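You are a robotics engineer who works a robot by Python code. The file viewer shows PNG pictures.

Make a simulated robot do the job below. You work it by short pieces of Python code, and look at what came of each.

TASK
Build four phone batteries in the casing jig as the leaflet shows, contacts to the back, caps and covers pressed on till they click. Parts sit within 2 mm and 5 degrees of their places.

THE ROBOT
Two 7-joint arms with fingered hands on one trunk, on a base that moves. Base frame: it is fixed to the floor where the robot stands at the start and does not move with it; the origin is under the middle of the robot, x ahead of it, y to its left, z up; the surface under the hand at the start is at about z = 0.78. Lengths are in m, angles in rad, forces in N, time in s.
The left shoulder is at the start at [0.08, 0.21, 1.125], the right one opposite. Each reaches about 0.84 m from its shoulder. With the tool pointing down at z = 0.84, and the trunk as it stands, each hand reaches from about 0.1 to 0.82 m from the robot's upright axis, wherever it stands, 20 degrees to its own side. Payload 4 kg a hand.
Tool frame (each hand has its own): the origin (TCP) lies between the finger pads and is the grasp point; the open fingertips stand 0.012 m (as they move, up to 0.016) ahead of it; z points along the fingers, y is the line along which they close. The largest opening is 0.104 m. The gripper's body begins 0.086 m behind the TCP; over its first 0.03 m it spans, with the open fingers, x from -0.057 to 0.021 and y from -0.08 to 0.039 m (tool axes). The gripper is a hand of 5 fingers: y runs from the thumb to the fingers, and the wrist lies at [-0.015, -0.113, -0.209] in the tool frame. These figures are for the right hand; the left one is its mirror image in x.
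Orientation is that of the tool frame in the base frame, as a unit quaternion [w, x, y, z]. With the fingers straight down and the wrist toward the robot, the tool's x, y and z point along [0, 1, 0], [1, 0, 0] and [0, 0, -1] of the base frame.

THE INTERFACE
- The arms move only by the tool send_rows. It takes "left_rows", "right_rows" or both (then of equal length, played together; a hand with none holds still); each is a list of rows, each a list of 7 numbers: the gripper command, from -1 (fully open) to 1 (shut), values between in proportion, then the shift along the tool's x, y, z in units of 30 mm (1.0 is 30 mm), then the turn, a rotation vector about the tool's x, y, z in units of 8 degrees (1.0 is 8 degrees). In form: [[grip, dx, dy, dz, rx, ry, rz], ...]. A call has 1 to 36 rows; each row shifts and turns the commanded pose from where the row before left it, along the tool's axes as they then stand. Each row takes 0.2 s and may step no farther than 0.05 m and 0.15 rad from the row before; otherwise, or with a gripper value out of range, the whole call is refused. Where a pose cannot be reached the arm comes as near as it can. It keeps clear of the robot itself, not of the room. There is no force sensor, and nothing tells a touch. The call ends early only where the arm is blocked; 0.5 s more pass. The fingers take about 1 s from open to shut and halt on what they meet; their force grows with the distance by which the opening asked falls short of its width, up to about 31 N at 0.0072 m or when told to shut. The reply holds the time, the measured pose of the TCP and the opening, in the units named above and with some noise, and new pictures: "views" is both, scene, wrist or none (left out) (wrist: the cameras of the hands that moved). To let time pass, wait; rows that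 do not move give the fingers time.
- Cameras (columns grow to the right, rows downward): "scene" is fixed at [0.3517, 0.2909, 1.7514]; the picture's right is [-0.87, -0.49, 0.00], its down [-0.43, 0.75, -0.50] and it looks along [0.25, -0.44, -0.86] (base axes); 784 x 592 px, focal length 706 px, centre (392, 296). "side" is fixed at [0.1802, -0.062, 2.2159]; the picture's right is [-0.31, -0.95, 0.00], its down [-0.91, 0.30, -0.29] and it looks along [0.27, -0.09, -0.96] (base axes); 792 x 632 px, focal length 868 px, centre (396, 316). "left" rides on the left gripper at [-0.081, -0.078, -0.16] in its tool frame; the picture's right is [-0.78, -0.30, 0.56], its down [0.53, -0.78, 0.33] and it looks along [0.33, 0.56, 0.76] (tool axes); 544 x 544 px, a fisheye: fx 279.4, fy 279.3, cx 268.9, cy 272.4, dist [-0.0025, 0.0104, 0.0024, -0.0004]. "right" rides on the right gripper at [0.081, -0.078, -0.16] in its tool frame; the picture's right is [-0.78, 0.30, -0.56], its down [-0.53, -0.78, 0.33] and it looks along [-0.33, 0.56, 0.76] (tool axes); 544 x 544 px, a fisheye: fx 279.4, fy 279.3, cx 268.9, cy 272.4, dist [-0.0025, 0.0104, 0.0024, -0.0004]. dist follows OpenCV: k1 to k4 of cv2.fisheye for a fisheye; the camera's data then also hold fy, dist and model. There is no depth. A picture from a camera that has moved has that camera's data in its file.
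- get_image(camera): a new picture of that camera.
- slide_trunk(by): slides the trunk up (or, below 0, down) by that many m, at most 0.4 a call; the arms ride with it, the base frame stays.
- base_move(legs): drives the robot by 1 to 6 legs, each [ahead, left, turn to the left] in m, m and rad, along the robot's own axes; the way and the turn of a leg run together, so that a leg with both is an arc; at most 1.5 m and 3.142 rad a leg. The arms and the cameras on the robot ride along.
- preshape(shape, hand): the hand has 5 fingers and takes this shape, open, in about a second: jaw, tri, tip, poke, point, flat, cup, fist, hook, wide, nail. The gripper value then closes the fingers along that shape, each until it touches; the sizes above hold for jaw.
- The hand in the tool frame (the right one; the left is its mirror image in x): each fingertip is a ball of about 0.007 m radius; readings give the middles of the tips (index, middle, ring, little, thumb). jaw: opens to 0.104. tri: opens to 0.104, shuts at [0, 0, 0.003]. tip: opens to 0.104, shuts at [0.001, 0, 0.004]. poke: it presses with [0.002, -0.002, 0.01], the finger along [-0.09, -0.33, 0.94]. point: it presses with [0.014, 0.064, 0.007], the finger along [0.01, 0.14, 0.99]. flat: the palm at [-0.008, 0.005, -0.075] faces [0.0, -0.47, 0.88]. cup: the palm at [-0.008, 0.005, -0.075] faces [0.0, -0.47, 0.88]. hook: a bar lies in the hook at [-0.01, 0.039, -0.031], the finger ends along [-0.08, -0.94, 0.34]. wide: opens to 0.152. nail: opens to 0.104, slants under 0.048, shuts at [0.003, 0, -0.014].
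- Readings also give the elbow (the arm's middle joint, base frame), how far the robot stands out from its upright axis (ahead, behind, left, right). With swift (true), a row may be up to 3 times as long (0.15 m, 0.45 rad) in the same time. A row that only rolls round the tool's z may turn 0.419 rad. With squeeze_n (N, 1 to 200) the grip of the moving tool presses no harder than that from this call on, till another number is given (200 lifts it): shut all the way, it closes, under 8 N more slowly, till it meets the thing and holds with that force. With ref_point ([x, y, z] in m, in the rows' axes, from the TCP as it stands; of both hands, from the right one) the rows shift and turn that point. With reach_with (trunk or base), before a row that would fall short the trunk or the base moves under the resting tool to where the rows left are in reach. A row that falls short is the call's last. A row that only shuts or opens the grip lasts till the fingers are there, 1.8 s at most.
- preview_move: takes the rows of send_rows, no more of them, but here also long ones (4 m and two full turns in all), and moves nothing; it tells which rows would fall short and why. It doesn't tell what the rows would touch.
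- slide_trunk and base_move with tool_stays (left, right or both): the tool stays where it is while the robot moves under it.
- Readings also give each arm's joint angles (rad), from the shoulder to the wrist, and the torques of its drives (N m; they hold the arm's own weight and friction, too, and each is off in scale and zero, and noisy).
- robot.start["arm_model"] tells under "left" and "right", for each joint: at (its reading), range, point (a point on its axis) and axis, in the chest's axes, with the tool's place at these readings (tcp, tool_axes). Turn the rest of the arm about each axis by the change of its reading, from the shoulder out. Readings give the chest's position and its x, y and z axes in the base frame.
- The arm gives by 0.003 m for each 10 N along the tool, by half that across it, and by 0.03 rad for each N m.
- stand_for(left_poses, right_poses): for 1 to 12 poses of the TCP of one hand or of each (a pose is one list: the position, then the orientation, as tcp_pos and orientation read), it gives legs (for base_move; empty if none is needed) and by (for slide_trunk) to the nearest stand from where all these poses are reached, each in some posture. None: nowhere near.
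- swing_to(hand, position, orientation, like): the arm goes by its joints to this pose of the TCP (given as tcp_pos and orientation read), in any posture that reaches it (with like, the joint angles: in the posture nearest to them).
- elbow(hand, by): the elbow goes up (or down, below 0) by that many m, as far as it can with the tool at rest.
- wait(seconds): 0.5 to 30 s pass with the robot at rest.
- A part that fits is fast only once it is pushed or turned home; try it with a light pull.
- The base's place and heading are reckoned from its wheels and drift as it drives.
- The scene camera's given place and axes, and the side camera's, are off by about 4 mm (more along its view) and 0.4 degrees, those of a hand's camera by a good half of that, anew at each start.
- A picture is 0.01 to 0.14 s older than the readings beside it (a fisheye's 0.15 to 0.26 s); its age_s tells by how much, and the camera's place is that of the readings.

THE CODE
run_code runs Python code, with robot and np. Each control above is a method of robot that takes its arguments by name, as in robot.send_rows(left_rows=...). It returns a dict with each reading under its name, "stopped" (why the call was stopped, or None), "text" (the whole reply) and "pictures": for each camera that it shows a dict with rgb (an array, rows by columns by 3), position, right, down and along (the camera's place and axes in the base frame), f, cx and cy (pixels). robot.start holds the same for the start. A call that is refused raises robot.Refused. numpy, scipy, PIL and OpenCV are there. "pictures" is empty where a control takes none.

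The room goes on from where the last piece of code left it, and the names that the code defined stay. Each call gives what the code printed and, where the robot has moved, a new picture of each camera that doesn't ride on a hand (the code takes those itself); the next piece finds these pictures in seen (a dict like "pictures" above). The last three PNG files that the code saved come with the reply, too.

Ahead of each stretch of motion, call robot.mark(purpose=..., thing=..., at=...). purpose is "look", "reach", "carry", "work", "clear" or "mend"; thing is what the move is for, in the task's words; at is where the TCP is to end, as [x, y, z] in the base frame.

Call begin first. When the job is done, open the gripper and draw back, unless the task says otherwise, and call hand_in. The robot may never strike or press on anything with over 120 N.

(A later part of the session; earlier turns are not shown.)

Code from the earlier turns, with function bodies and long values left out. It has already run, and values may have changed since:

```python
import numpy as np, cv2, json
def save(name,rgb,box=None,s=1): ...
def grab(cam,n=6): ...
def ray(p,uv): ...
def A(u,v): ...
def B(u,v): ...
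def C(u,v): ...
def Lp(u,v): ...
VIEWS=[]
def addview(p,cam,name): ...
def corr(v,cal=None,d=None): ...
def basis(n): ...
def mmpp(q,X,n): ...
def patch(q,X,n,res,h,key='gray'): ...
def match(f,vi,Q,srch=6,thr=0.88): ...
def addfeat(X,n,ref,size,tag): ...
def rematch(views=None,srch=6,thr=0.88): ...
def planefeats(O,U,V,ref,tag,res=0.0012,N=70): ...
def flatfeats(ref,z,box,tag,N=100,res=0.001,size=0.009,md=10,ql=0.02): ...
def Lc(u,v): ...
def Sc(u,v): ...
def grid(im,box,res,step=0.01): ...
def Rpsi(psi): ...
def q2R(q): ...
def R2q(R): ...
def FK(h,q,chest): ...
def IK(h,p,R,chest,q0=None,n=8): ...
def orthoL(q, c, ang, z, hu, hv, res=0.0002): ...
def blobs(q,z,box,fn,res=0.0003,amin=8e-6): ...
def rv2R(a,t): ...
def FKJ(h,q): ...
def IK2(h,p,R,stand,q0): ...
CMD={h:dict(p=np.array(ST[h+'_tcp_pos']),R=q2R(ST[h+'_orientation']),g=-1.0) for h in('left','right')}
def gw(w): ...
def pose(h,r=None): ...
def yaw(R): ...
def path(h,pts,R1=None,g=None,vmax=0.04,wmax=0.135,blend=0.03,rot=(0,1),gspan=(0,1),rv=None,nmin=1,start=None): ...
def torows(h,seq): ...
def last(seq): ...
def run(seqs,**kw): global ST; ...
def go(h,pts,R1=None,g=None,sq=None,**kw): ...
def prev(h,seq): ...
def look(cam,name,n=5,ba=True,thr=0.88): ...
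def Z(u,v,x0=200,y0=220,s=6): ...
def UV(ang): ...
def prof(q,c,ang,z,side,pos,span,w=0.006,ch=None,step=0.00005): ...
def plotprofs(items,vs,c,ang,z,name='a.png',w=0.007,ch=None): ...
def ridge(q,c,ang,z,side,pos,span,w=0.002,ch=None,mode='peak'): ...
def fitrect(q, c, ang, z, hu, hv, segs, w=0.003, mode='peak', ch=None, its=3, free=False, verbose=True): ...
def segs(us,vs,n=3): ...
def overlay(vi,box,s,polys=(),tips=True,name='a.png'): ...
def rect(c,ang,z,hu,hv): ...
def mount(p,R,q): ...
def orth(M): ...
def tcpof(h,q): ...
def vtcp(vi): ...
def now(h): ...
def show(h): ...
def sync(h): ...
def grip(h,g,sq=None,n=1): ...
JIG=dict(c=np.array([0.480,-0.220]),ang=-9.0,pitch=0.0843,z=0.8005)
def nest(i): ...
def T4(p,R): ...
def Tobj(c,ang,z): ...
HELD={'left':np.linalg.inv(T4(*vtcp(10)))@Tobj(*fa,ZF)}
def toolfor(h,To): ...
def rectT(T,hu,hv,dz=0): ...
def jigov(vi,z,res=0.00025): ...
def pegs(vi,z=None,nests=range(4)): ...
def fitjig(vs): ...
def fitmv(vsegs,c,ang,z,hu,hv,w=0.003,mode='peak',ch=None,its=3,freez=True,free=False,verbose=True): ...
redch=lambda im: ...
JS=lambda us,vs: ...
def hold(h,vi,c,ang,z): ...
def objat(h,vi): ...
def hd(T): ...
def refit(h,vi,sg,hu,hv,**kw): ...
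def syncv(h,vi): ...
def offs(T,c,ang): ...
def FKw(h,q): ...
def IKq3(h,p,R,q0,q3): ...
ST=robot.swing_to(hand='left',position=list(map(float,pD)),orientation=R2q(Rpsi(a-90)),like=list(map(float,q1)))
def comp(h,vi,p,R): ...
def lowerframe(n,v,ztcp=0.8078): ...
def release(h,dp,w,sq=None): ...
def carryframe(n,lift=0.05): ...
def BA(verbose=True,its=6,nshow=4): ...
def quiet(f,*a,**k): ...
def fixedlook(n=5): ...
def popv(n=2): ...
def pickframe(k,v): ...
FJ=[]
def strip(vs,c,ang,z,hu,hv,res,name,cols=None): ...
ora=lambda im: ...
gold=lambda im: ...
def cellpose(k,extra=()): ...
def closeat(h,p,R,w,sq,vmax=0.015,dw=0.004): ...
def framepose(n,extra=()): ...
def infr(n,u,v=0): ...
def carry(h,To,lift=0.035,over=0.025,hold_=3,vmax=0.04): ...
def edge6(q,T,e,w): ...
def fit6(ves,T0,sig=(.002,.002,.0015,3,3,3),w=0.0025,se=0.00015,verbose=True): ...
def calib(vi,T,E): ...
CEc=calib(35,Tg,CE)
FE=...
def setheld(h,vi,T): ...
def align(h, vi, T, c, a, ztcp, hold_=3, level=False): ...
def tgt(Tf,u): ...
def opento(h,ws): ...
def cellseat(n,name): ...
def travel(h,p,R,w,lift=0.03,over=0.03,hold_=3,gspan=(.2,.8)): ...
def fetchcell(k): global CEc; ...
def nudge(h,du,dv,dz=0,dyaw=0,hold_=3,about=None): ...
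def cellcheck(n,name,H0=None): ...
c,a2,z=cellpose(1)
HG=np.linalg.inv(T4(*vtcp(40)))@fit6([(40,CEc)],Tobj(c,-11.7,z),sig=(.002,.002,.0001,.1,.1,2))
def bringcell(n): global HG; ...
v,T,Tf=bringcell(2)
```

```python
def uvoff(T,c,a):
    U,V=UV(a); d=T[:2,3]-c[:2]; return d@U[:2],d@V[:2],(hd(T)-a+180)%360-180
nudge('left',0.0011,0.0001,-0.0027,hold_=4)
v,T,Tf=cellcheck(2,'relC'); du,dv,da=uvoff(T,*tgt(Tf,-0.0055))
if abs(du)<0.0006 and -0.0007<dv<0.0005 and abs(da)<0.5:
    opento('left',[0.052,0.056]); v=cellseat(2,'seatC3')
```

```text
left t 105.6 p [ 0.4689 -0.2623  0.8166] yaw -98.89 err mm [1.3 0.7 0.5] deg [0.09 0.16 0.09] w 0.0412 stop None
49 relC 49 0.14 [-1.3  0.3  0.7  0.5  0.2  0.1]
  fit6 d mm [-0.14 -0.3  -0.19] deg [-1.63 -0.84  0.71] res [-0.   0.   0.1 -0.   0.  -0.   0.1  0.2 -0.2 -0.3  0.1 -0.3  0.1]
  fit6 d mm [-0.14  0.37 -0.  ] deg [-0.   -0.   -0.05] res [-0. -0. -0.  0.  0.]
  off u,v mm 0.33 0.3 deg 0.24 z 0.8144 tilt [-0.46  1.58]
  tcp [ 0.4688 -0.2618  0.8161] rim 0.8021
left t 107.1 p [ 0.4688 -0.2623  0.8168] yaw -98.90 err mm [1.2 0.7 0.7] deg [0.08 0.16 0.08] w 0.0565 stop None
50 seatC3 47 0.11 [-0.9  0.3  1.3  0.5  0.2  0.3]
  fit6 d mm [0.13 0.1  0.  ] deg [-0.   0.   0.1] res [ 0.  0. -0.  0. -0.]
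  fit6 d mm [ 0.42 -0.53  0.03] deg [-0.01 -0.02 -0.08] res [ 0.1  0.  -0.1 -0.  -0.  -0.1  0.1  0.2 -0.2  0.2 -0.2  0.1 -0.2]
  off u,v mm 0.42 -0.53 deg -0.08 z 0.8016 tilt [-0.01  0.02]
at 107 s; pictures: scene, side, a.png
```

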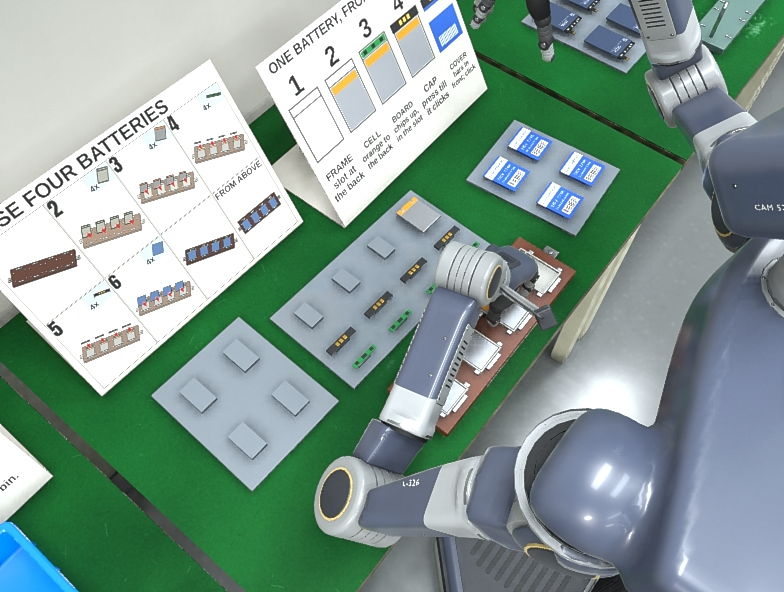

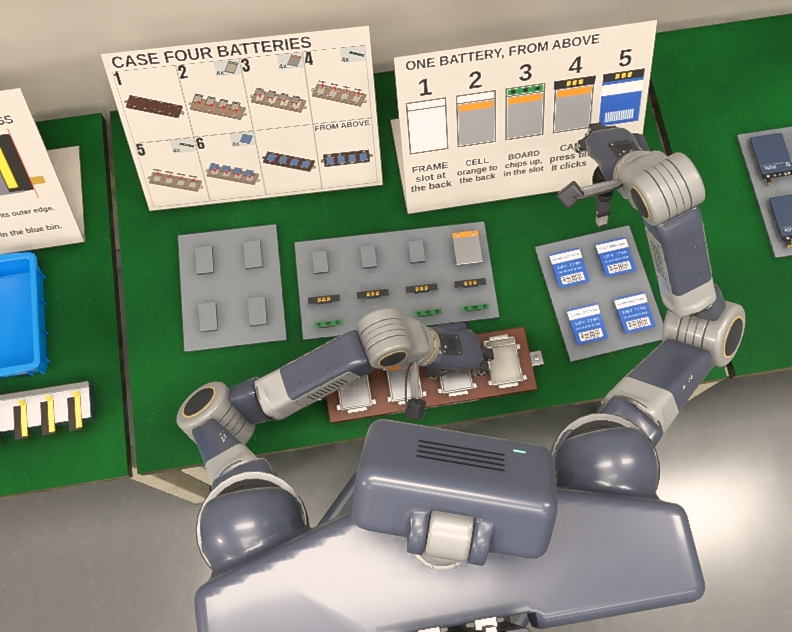

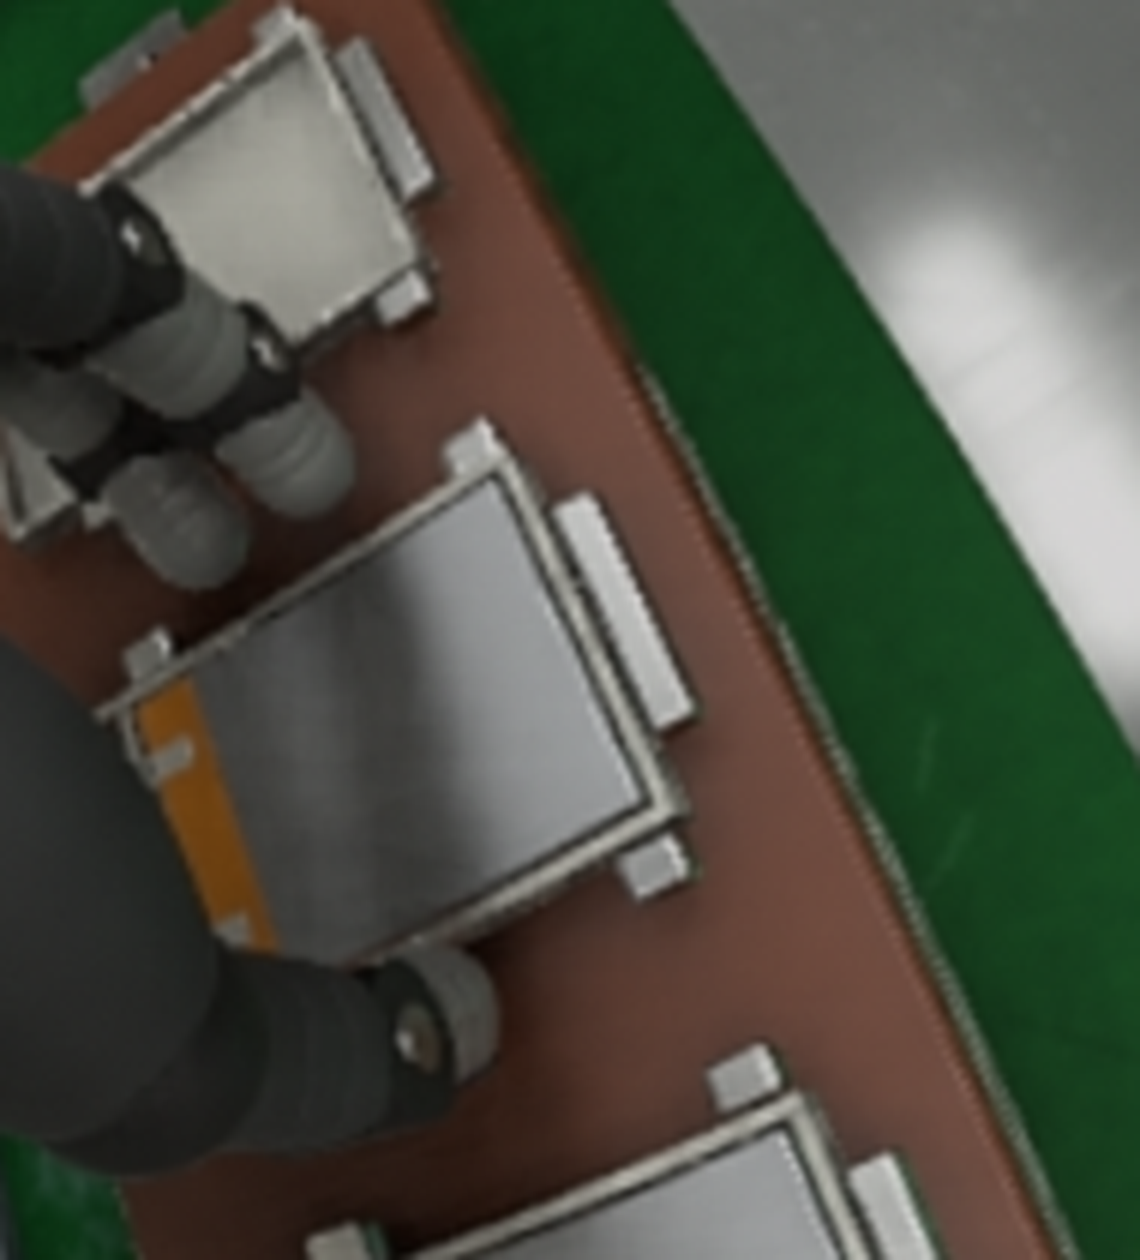

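```python
def soft(p,R,g,hold_): return [(p+[0,0,z],R,g) for z in (0.0035,0.0012)]+[(p,R,g)]*(1+hold_)
def carry(h,To,lift=0.035,over=0.028,hold_=4,vmax=0.04):
    p0=CMD[h]['p']; p,R=toolfor(h,To); g=CMD[h]['g']; R0=CMD[h]['R']
    run({h:[(p0+[0,0,z],R0,g) for z in (0.004,0.012)]+path(h,[p0+[0,0,lift],p+[0,0,over],p+[0,0,.008]],R,rot=(.1,.85),blend=0.02,vmax=vmax,start=dict(p=p0+[0,0,.012],R=R0,g=g))+soft(p,R,g,hold_)})
def travel(h,p,R,w,lift=0.03,over=0.03,hold_=3,gspan=(.2,.8)):
    p0=CMD[h]['p']; seq=path(h,[p0+[0,0,lift],p+[0,0,over],p+[0,0,.008]],R,gw(w),blend=0.02,rot=(.1,.85),gspan=gspan)
    run({h:seq+soft(p,R,gw(w),hold_)})
fetchcell(3); v,T,Tf=bringcell(3)
du,dv,da=uvoff(T,*tgt(Tf,-0.0055))
if abs(du)<0.0006 and -0.0006<dv<0.0006 and abs(da)<0.5 and vtcp(v)[0][2]<0.8175:
    opento('left',[0.052,0.056]); v=cellseat(3,'seatC4')
```

```text
left t 110.2 p [ 0.6748 -0.3612  0.8116] yaw -101.95 err mm [ 1.  -1.1  0.2] deg [-0.02  0.28 -0.25] w 0.0575 stop None
51 preCell 61 0.24 [-1.9  1.  -1.3  0.8  0.1 -0.3]
  err [ 0.5 -0.1 -0.2]
left t 112.2 p [ 0.6737 -0.3595  0.7993] yaw -101.93 err mm [ 0.5  0.6 -0.1] deg [-0.    0.35 -0.23] w 0.0434 stop None
52 gripCell 60 0.15 [-1.4 -0.6 -0.5  0.3 -0.7  0. ]
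  fit6 d mm [-0.32  0.69  0.05] deg [-0.07 -0.05 -0.17] res [ 0.1 -0.  -0.3  0.2  0.2 -0.1 -0.1  0.5  0.  -0.3 -0.  -0.3  0.6]
[-0.0007 -0.0003  0.0013]
left t 115.9 p [ 0.4557 -0.347   0.8192] yaw -99.50 err mm [0.7 0.5 0.2] deg [ 0.04  0.18 -0.42] w 0.0416 stop None
[0.5174, 0.0487, 0.9359]
53 hovC 28 0.15 [-1.1 -1.  -1.3  0.3  0.2  0.4]
  fit6 d mm [ 0.53 -0.13 -0.04] deg [-0.73  0.27 -0.16] res [-0.1  0.   0.1  0.1 -0.  -0.1  0.1  0.  -0.  -0.1  0.2 -0.3  0.2]
  fit6 d mm [0.11 0.05 0.  ] deg [ 0.    0.   -0.03] res [-0.   0.1  0.   0.   0. ]
  off u,v mm 0.35 -0.12 deg -0.44 z 0.8174 tilt [0.55 0.65]
  tcp [ 0.4559 -0.3469  0.8187] rim 0.802
left t 117.2 p [ 0.454  -0.3467  0.8163] yaw -98.95 err mm [-0.6  0.7 -0.2] deg [ 0.14  0.09 -0.31] w 0.0428 stop None
54 relC 27 0.12 [-1.2 -0.3 -2.2 -0.7  0.2  1.8]
  fit6 d mm [ 0.56 -0.17 -0.07] deg [-0.8   0.16 -0.16] res [-0.1 -0.   0.1  0.1 -0.  -0.1  0.1  0.1 -0.  -0.2  0.2 -0.3  0.1]
  fit6 d mm [-0.24 -0.14 -0.  ] deg [-0.   -0.    0.05] res [ 0. -0. -0. -0.  0.]
  off u,v mm 0.26 -0.99 deg 0.1 z 0.8139 tilt [0.41 0.61]
  tcp [ 0.4552 -0.3478  0.8152] rim 0.8021
at 117 s; pictures: scene, side, a.png
```

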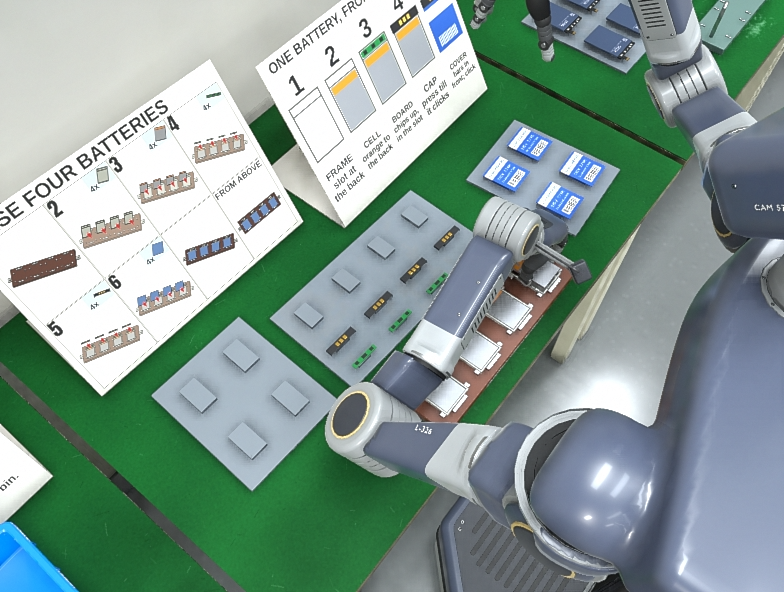

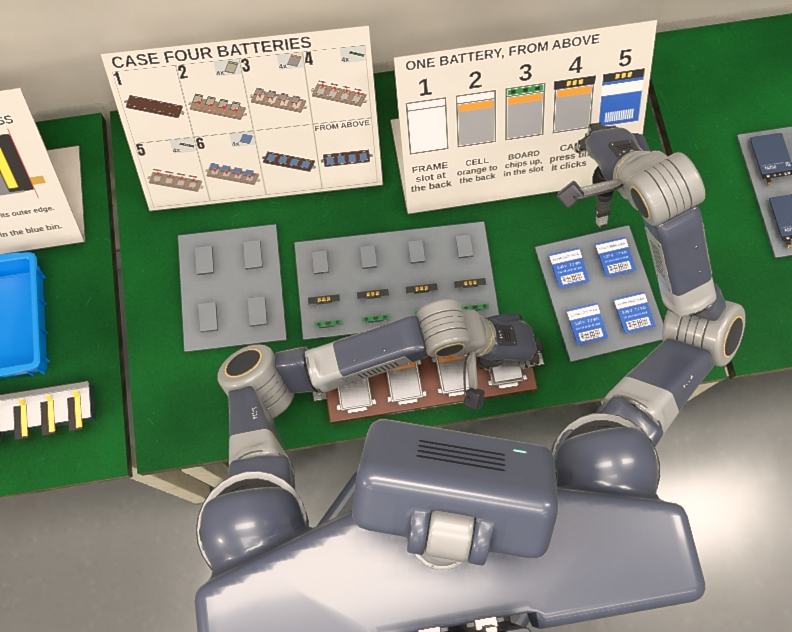

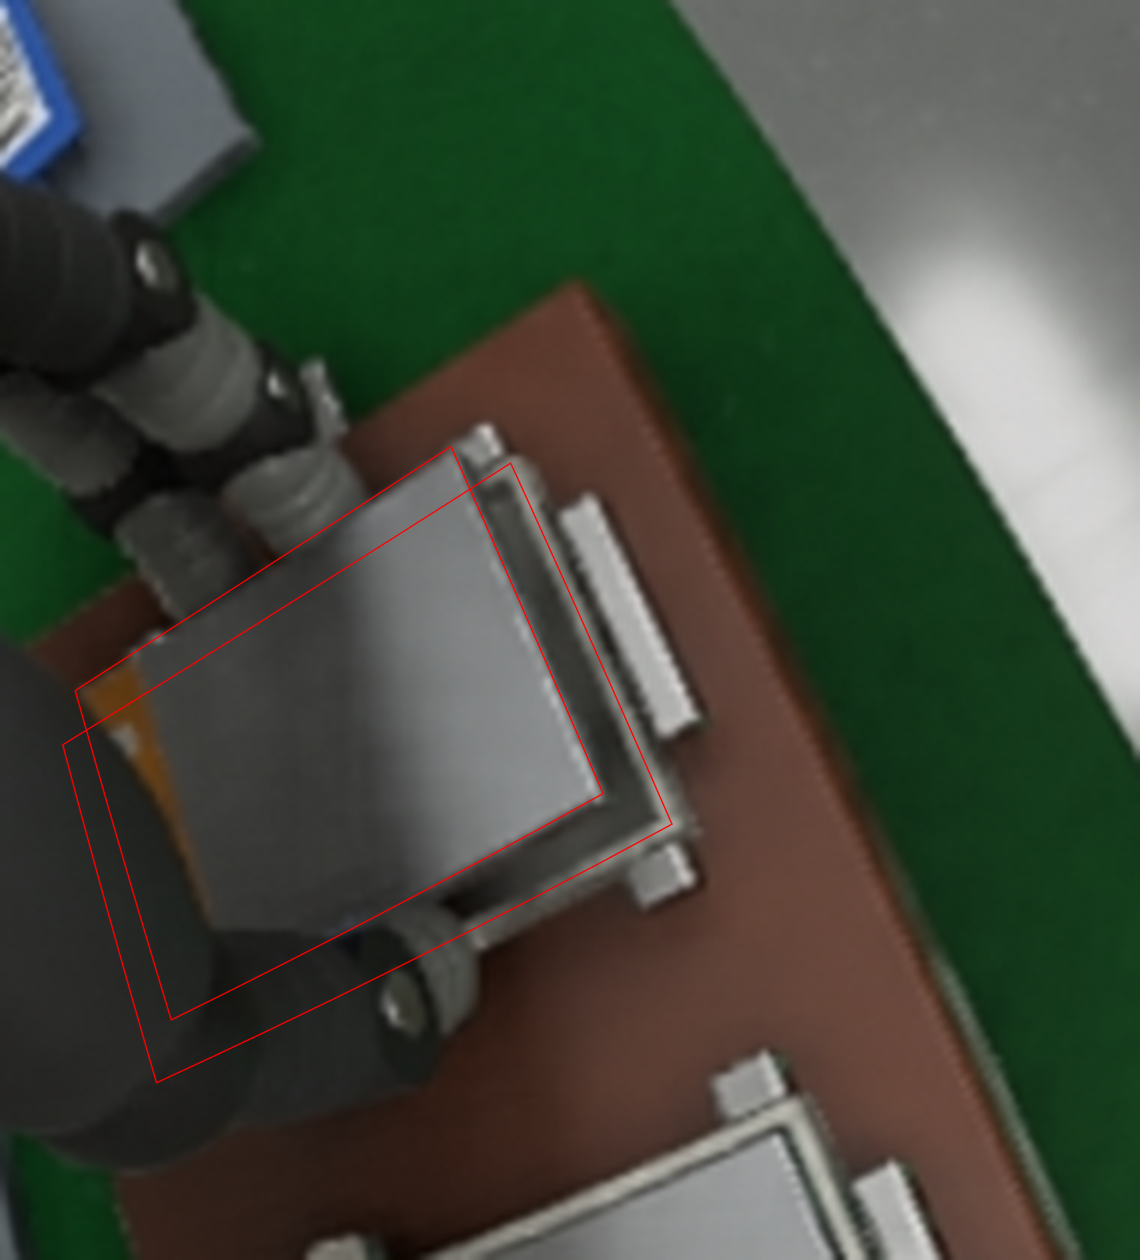

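```python
nudge('left',-0.0002,0.0007,0.0002,hold_=4)
v,T,Tf=cellcheck(3,'relC'); du,dv,da=uvoff(T,*tgt(Tf,-0.0055))
if abs(du)<0.0006 and -0.0006<dv<0.0007 and abs(da)<0.5:
    opento('left',[0.052,0.056]); v=cellseat(3,'seatC4')
```

```text
left t 118.1 p [ 0.454  -0.3468  0.8164] yaw -98.96 err mm [-0.6 -0.  -0.3] deg [ 0.14  0.09 -0.32] w 0.0424 stop None
55 relC 27 0.13 [-0.3 -0.2 -2.1 -0.6  0.6  1.6]
  fit6 d mm [0.07 0.01 0.08] deg [-2.05 -1.49  1.4 ] res [-0.1  0.1  0.   0.   0.  -0.1  0.1  0.3 -0.1 -0.1  0.1 -0.9  0.1]
  fit6 d mm [-0.14  0.11 -0.  ] deg [-0.   -0.    0.02] res [ 0.  -0.1 -0.  -0.   0. ]
  off u,v mm -0.29 -0.88 deg 1.66 z 0.8141 tilt [-1.03  2.13]
  tcp [ 0.4552 -0.3475  0.8153] rim 0.8021
at 118 s; pictures: scene, side, a.png
```

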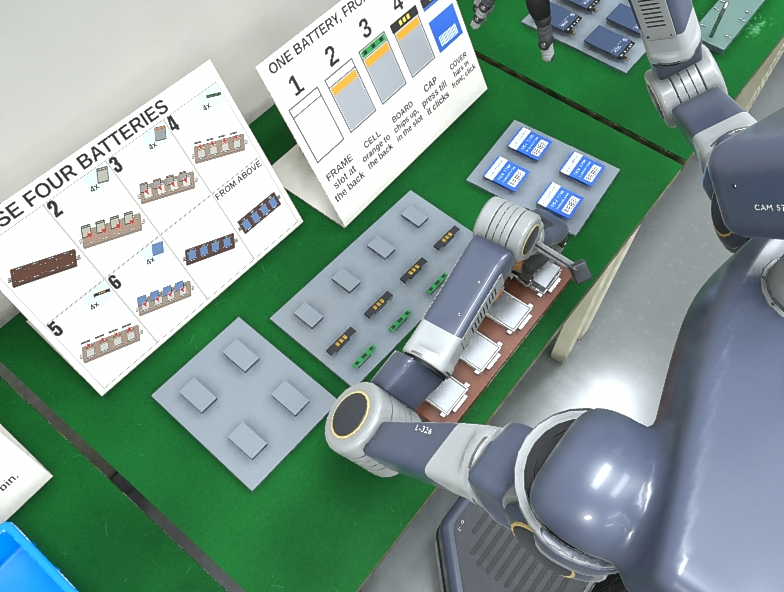

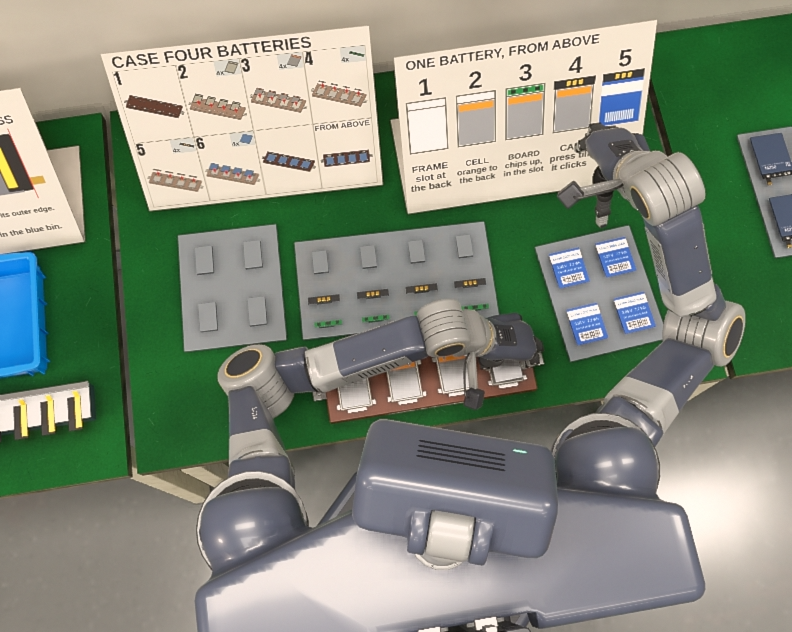

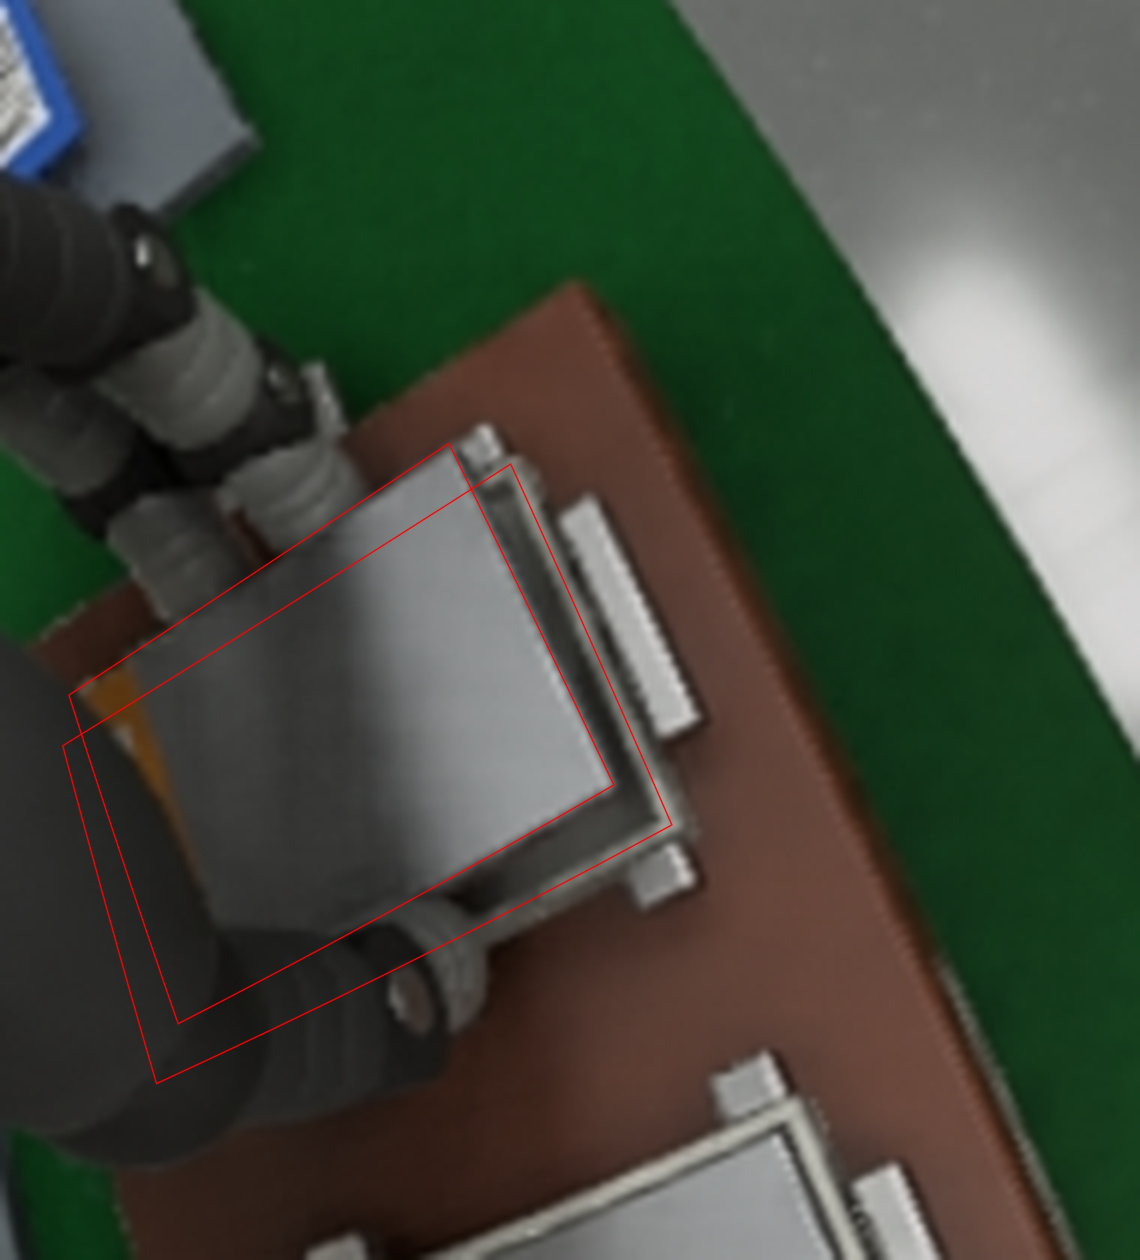

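```python
print(ST['left_fingertips'])
nudge('left',0.0002,0.0007,0.0003,dyaw=-1.4,hold_=4)
v,T,Tf=cellcheck(3,'relC'); du,dv,da=uvoff(T,*tgt(Tf,-0.0055)); print(ST['left_fingertips'])
if abs(du)<0.0006 and -0.0006<dv<0.0007 and abs(da)<0.6:
    opento('left',[0.052,0.056]); v=cellseat(3,'seatC4')
```

```text
[[-0.0086, 0.0281, 0.0042], [0.008, 0.0277, 0.0039], [0.0258, -0.0043, -0.0652], [0.0375, -0.0062, -0.07], [-0.0007, -0.03, 0.0031]]
left t 119.0 p [ 0.4558 -0.3477  0.8157] yaw -99.96 err mm [ 0.9 -1.6 -1.3] deg [0.21 0.3  0.08] w 0.0422 stop None
56 relC 26 0.11 [-1.1 -1.7 -0.8  0.4  0.5 -0.5]
  fit6 d mm [ 0.19 -0.55  0.05] deg [-1.35  0.59  0.81] res [-0.1  0.   0.1  0.   0.  -0.1  0.1  0.1 -0.1 -0.1  0.2 -0.4  0.1]
  fit6 d mm [-0.    0.04 -0.  ] deg [-0.    0.    0.04] res [ 0. -0. -0. -0.  0.]
  off u,v mm 0.38 -0.51 deg -0.0 z 0.8145 tilt [1.03 1.05]
  tcp [ 0.456  -0.3469  0.8157] rim 0.8021
[[-0.0086, 0.0281, 0.0042], [0.008, 0.0277, 0.0039], [0.0258, -0.0043, -0.0652], [0.0375, -0.0062, -0.07], [0.0006, -0.0295, 0.0027]]
left t 120.5 p [ 0.4558 -0.3477  0.8158] yaw -99.96 err mm [ 0.9 -1.6 -1.2] deg [0.21 0.29 0.08] w 0.0548 stop None
57 seatC4 25 0.07 [-1.2 -1.7 -0.8  0.5  0.4 -0.5]
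  fit6 d mm [0.03 0.02 0.  ] deg [ 0.    0.   -0.01] res [ 0. -0.  0.  0. -0.]
  fit6 d mm [ 0.26 -0.62 -0.06] deg [-0.02 -0.01 -0.79] res [ 0.2  0.1 -0.2 -0.   0.  -0.   0.2  0.2 -0.3  0.1 -0.1 -0.  -0.1]
  off u,v mm 0.26 -0.62 deg -0.79 z 0.8015 tilt [-0.01  0.02]
at 121 s; pictures: scene, side, a.png
```

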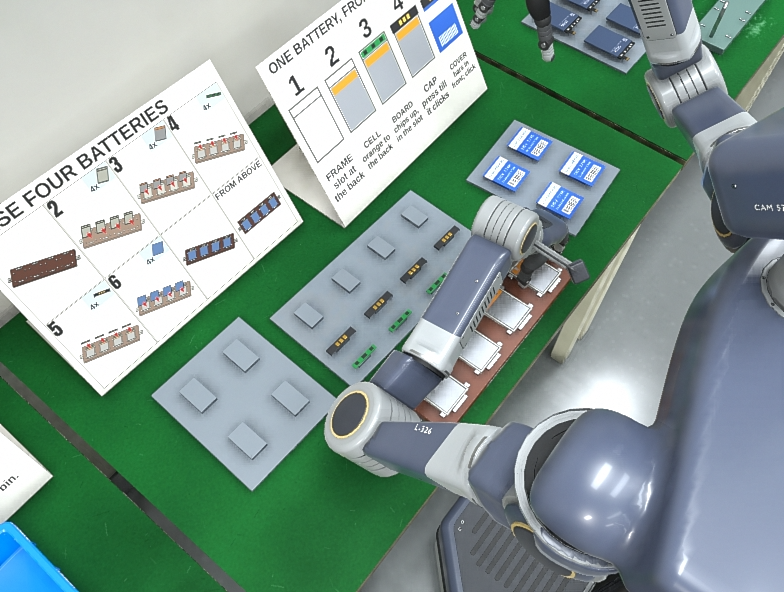

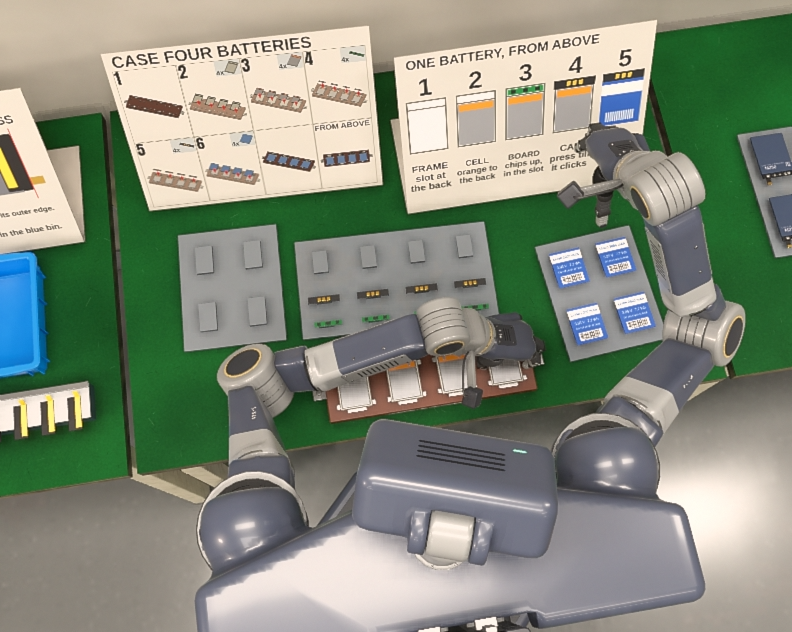

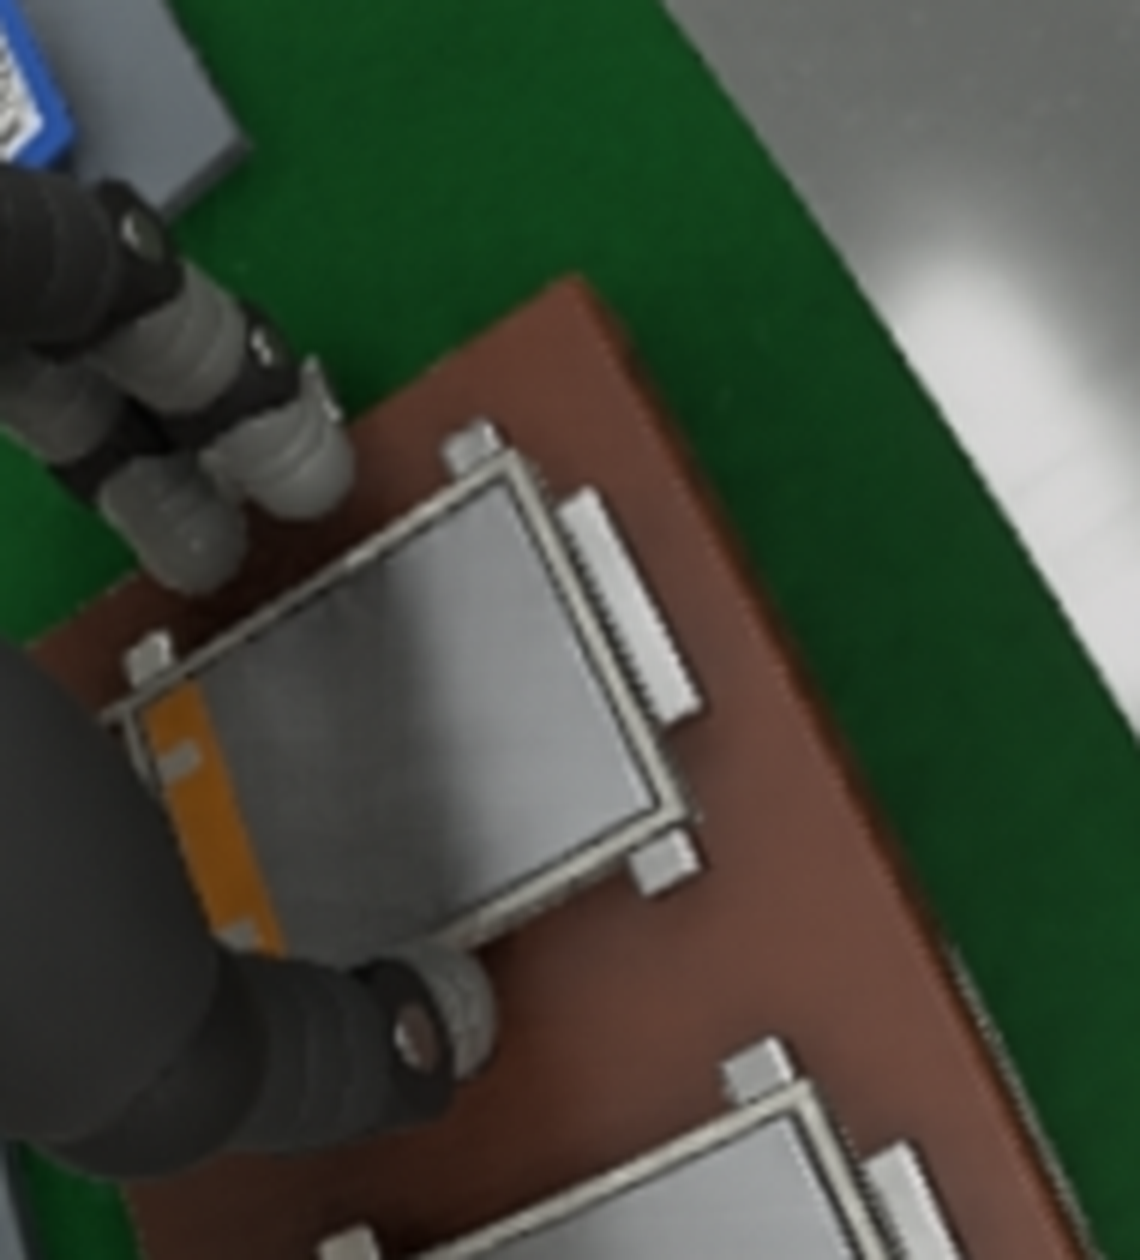

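```python
grn=lambda im: im[...,1]-0.5*(im[...,0]+im[...,2])
BS=[('u',s,t) for s in(1,-1) for t in((-.021,-.01),(-.01,0),(0,.01),(.01,.021))]+[('v',1,(-.002,.002)),('v',-1,(-.002,.002))]
BRD0=[(0.6170,-0.0870),(0.6000,-0.1660),(0.5820,-0.2545),(0.5655,-0.3345)]
BRD=[]
for k,vs in enumerate([(34,35,6,3,4,8,11,36),(39,40,34,6,3,8,25,41),(45,46,39,6,3,4,21,47),(51,52,45,3,4,0,7)]):
    BRD.append(fitmv([(i,BS) for i in vs],BRD0[k],-11.7,0.7955,0.004,0.023,w=0.0035,mode='bright',ch=grn,free=True,its=4))
strip([35,34,11,36,8,3,15,14],*BRD[0],0.012,0.034,0.00009,'a.png',2)
plotprofs([('u',.004,(.006,.012)),('u',-.004,(.006,.012)),('v',.023,(-.002,.002)),('v',-.023,(-.002,.002)),('u',-.004,(.019,.022)),('u',.004,(.019,.022))],[35,34,11,36,8,14],*BRD[0],'b.png',ch=grn)
plotprofs([('u',.032,(-.015,.015)),('v',.025,(.029,.035)),('v',-.025,(.029,.035))],[34,35,39,40,14],*FJ[0],'c.png',w=0.009)
```

```text
fit [ 0.618 -0.088] -11.93 z 0.7954 h 4.52 23.88 n 80 mad 0.25 out 18
fit [ 0.6008 -0.1677] -11.85 z 0.7953 h 4.4 23.86 n 80 mad 0.18 out 18
fit [ 0.5824 -0.2558] -11.8 z 0.7954 h 4.37 23.65 n 78 mad 0.17 out 14
fit [ 0.5654 -0.3357] -11.81 z 0.7958 h 4.42 23.85 n 70 mad 0.16 out 4
at 121 s; pictures: a.png, b.png, c.png
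```

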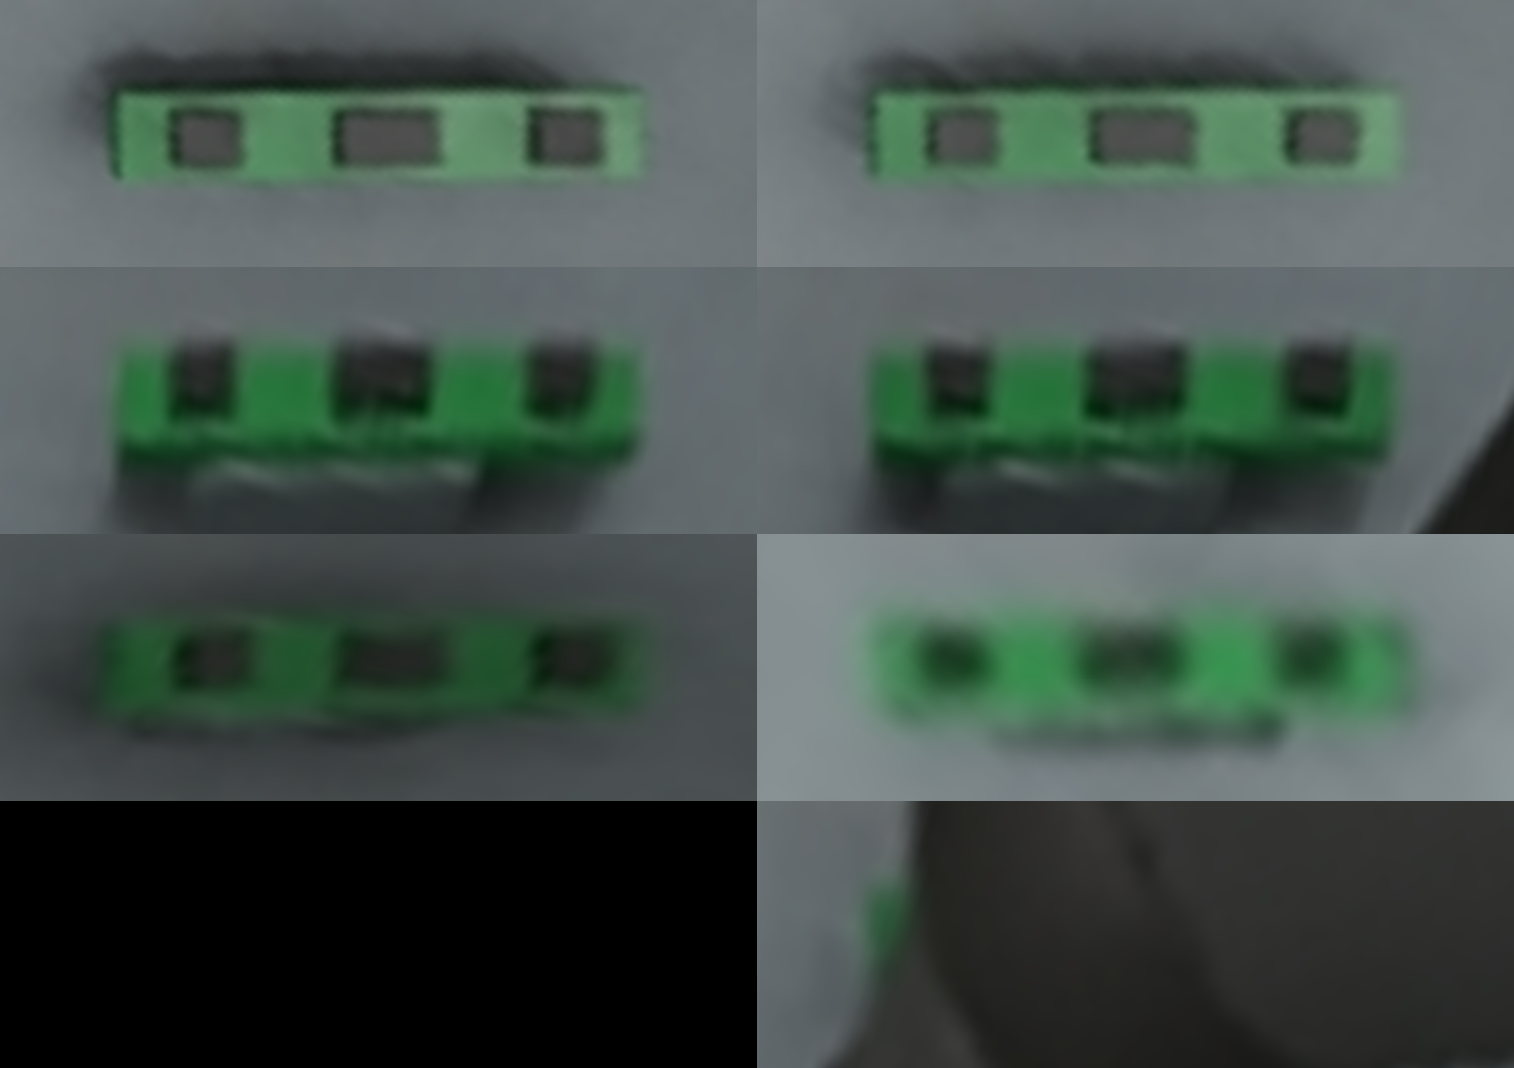

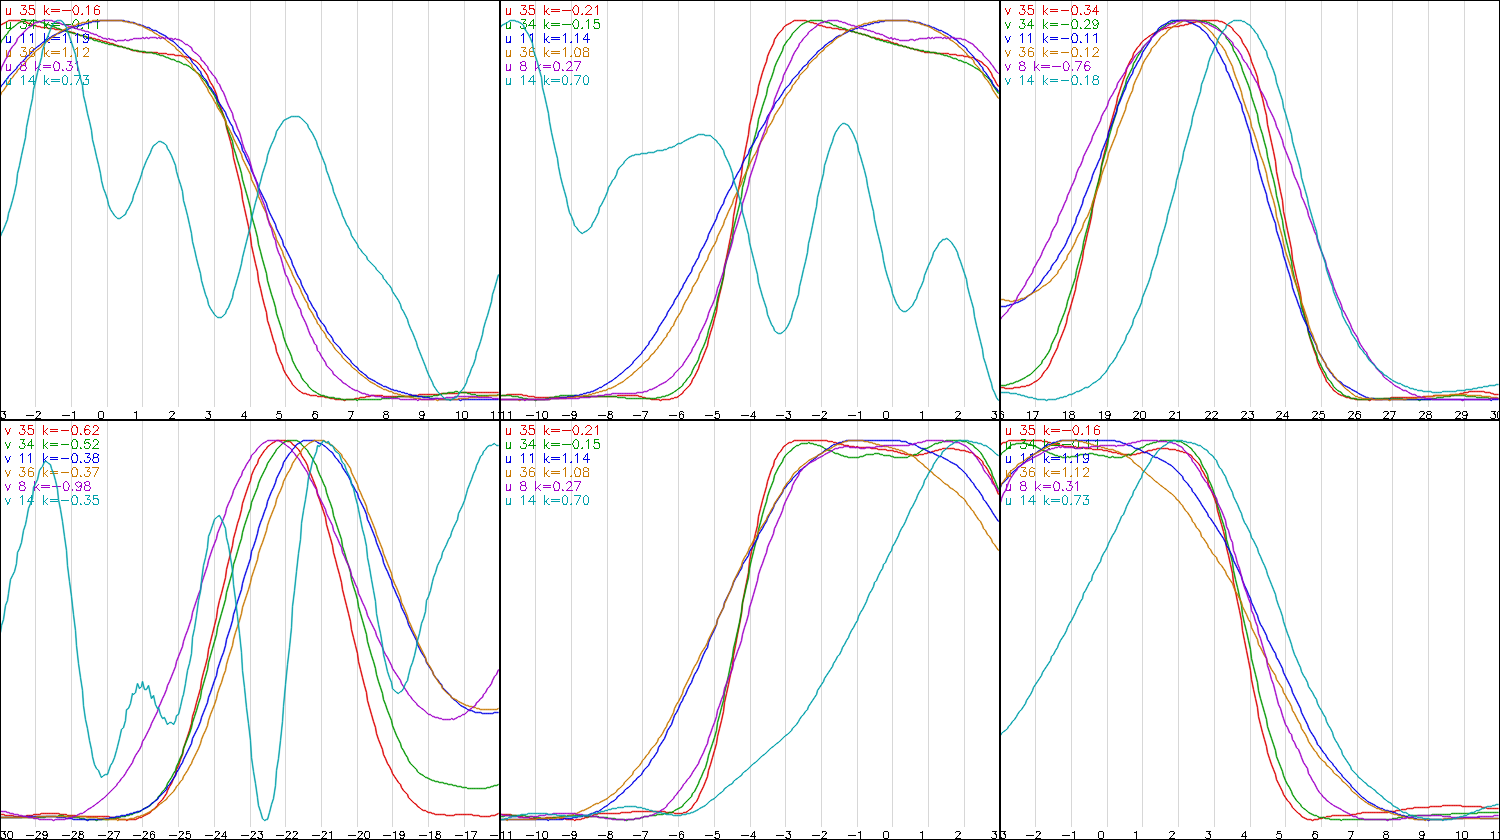

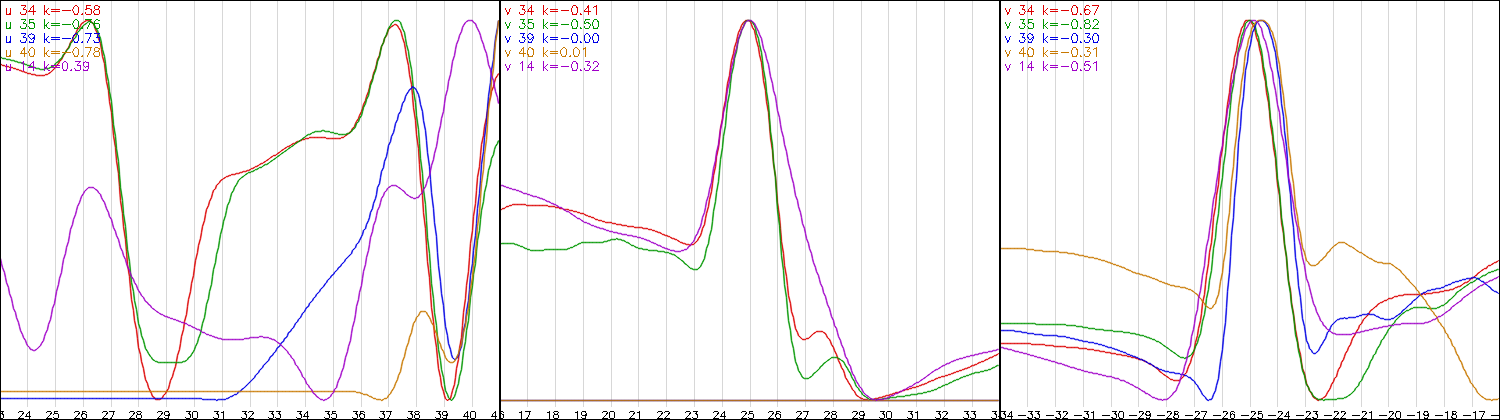

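```python
c,a,z=BRD[3]
robot.mark(purpose="reach",thing="board 4",at=[float(c[0]),float(c[1]),0.80])
p0=CMD['left']['p']; R=Rpsi(a-90)
go('left',[p0+[0,0,0.025],np.r_[c,0.84]],R,blend=0.02)
ST=robot.preshape(shape='nail',hand='left'); CMD['left']['g']=-1; print(ST['left_fingertips'],ST['left_gripper_width'])
p=np.r_[c,0.822]
seq=path('left',[p],R,gw(0.056),nmin=4); run({'left':seq+[seq[-1]]*3}); print(ST['left_fingertips'],ST['left_gripper_width'])
v=look('left','preB4'); VIEWS[v]['tcp']=vtcp(v)
overlay(v,(200,200,380,420),7,[])
g=grab('right',5); save('b.png',g['rgb'],s=2)
```

```text
left t 122.1 p [ 0.5665 -0.3379  0.8379] yaw -101.83 err mm [ 1.1 -2.2 -2.1] deg [ 0.02  0.21 -0.02] w 0.0552 stop None
[[-0.0009, 0.0556, 0.0028], [0.0093, -0.0032, -0.0441], [0.0253, -0.0071, -0.0553], [0.037, -0.0072, -0.0623], [-0.0002, -0.0593, 0.0015]] 0.0934
left t 124.9 p [ 0.5661 -0.3352  0.8207] yaw -101.81 err mm [ 0.7  0.5 -1.3] deg [-0.06  0.1  -0.01] w 0.0559 stop None
[[0.0, 0.034, -0.0077], [0.0088, -0.0044, -0.0482], [0.0253, -0.0071, -0.0553], [0.037, -0.0072, -0.0623], [0.0002, -0.0349, -0.0089]] 0.0559
58 preB4 48 0.16 [-1.4  0.5  1.1  0.1 -0.3 -0.9]
at 125 s; pictures: scene, side, a.png, b.png
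```

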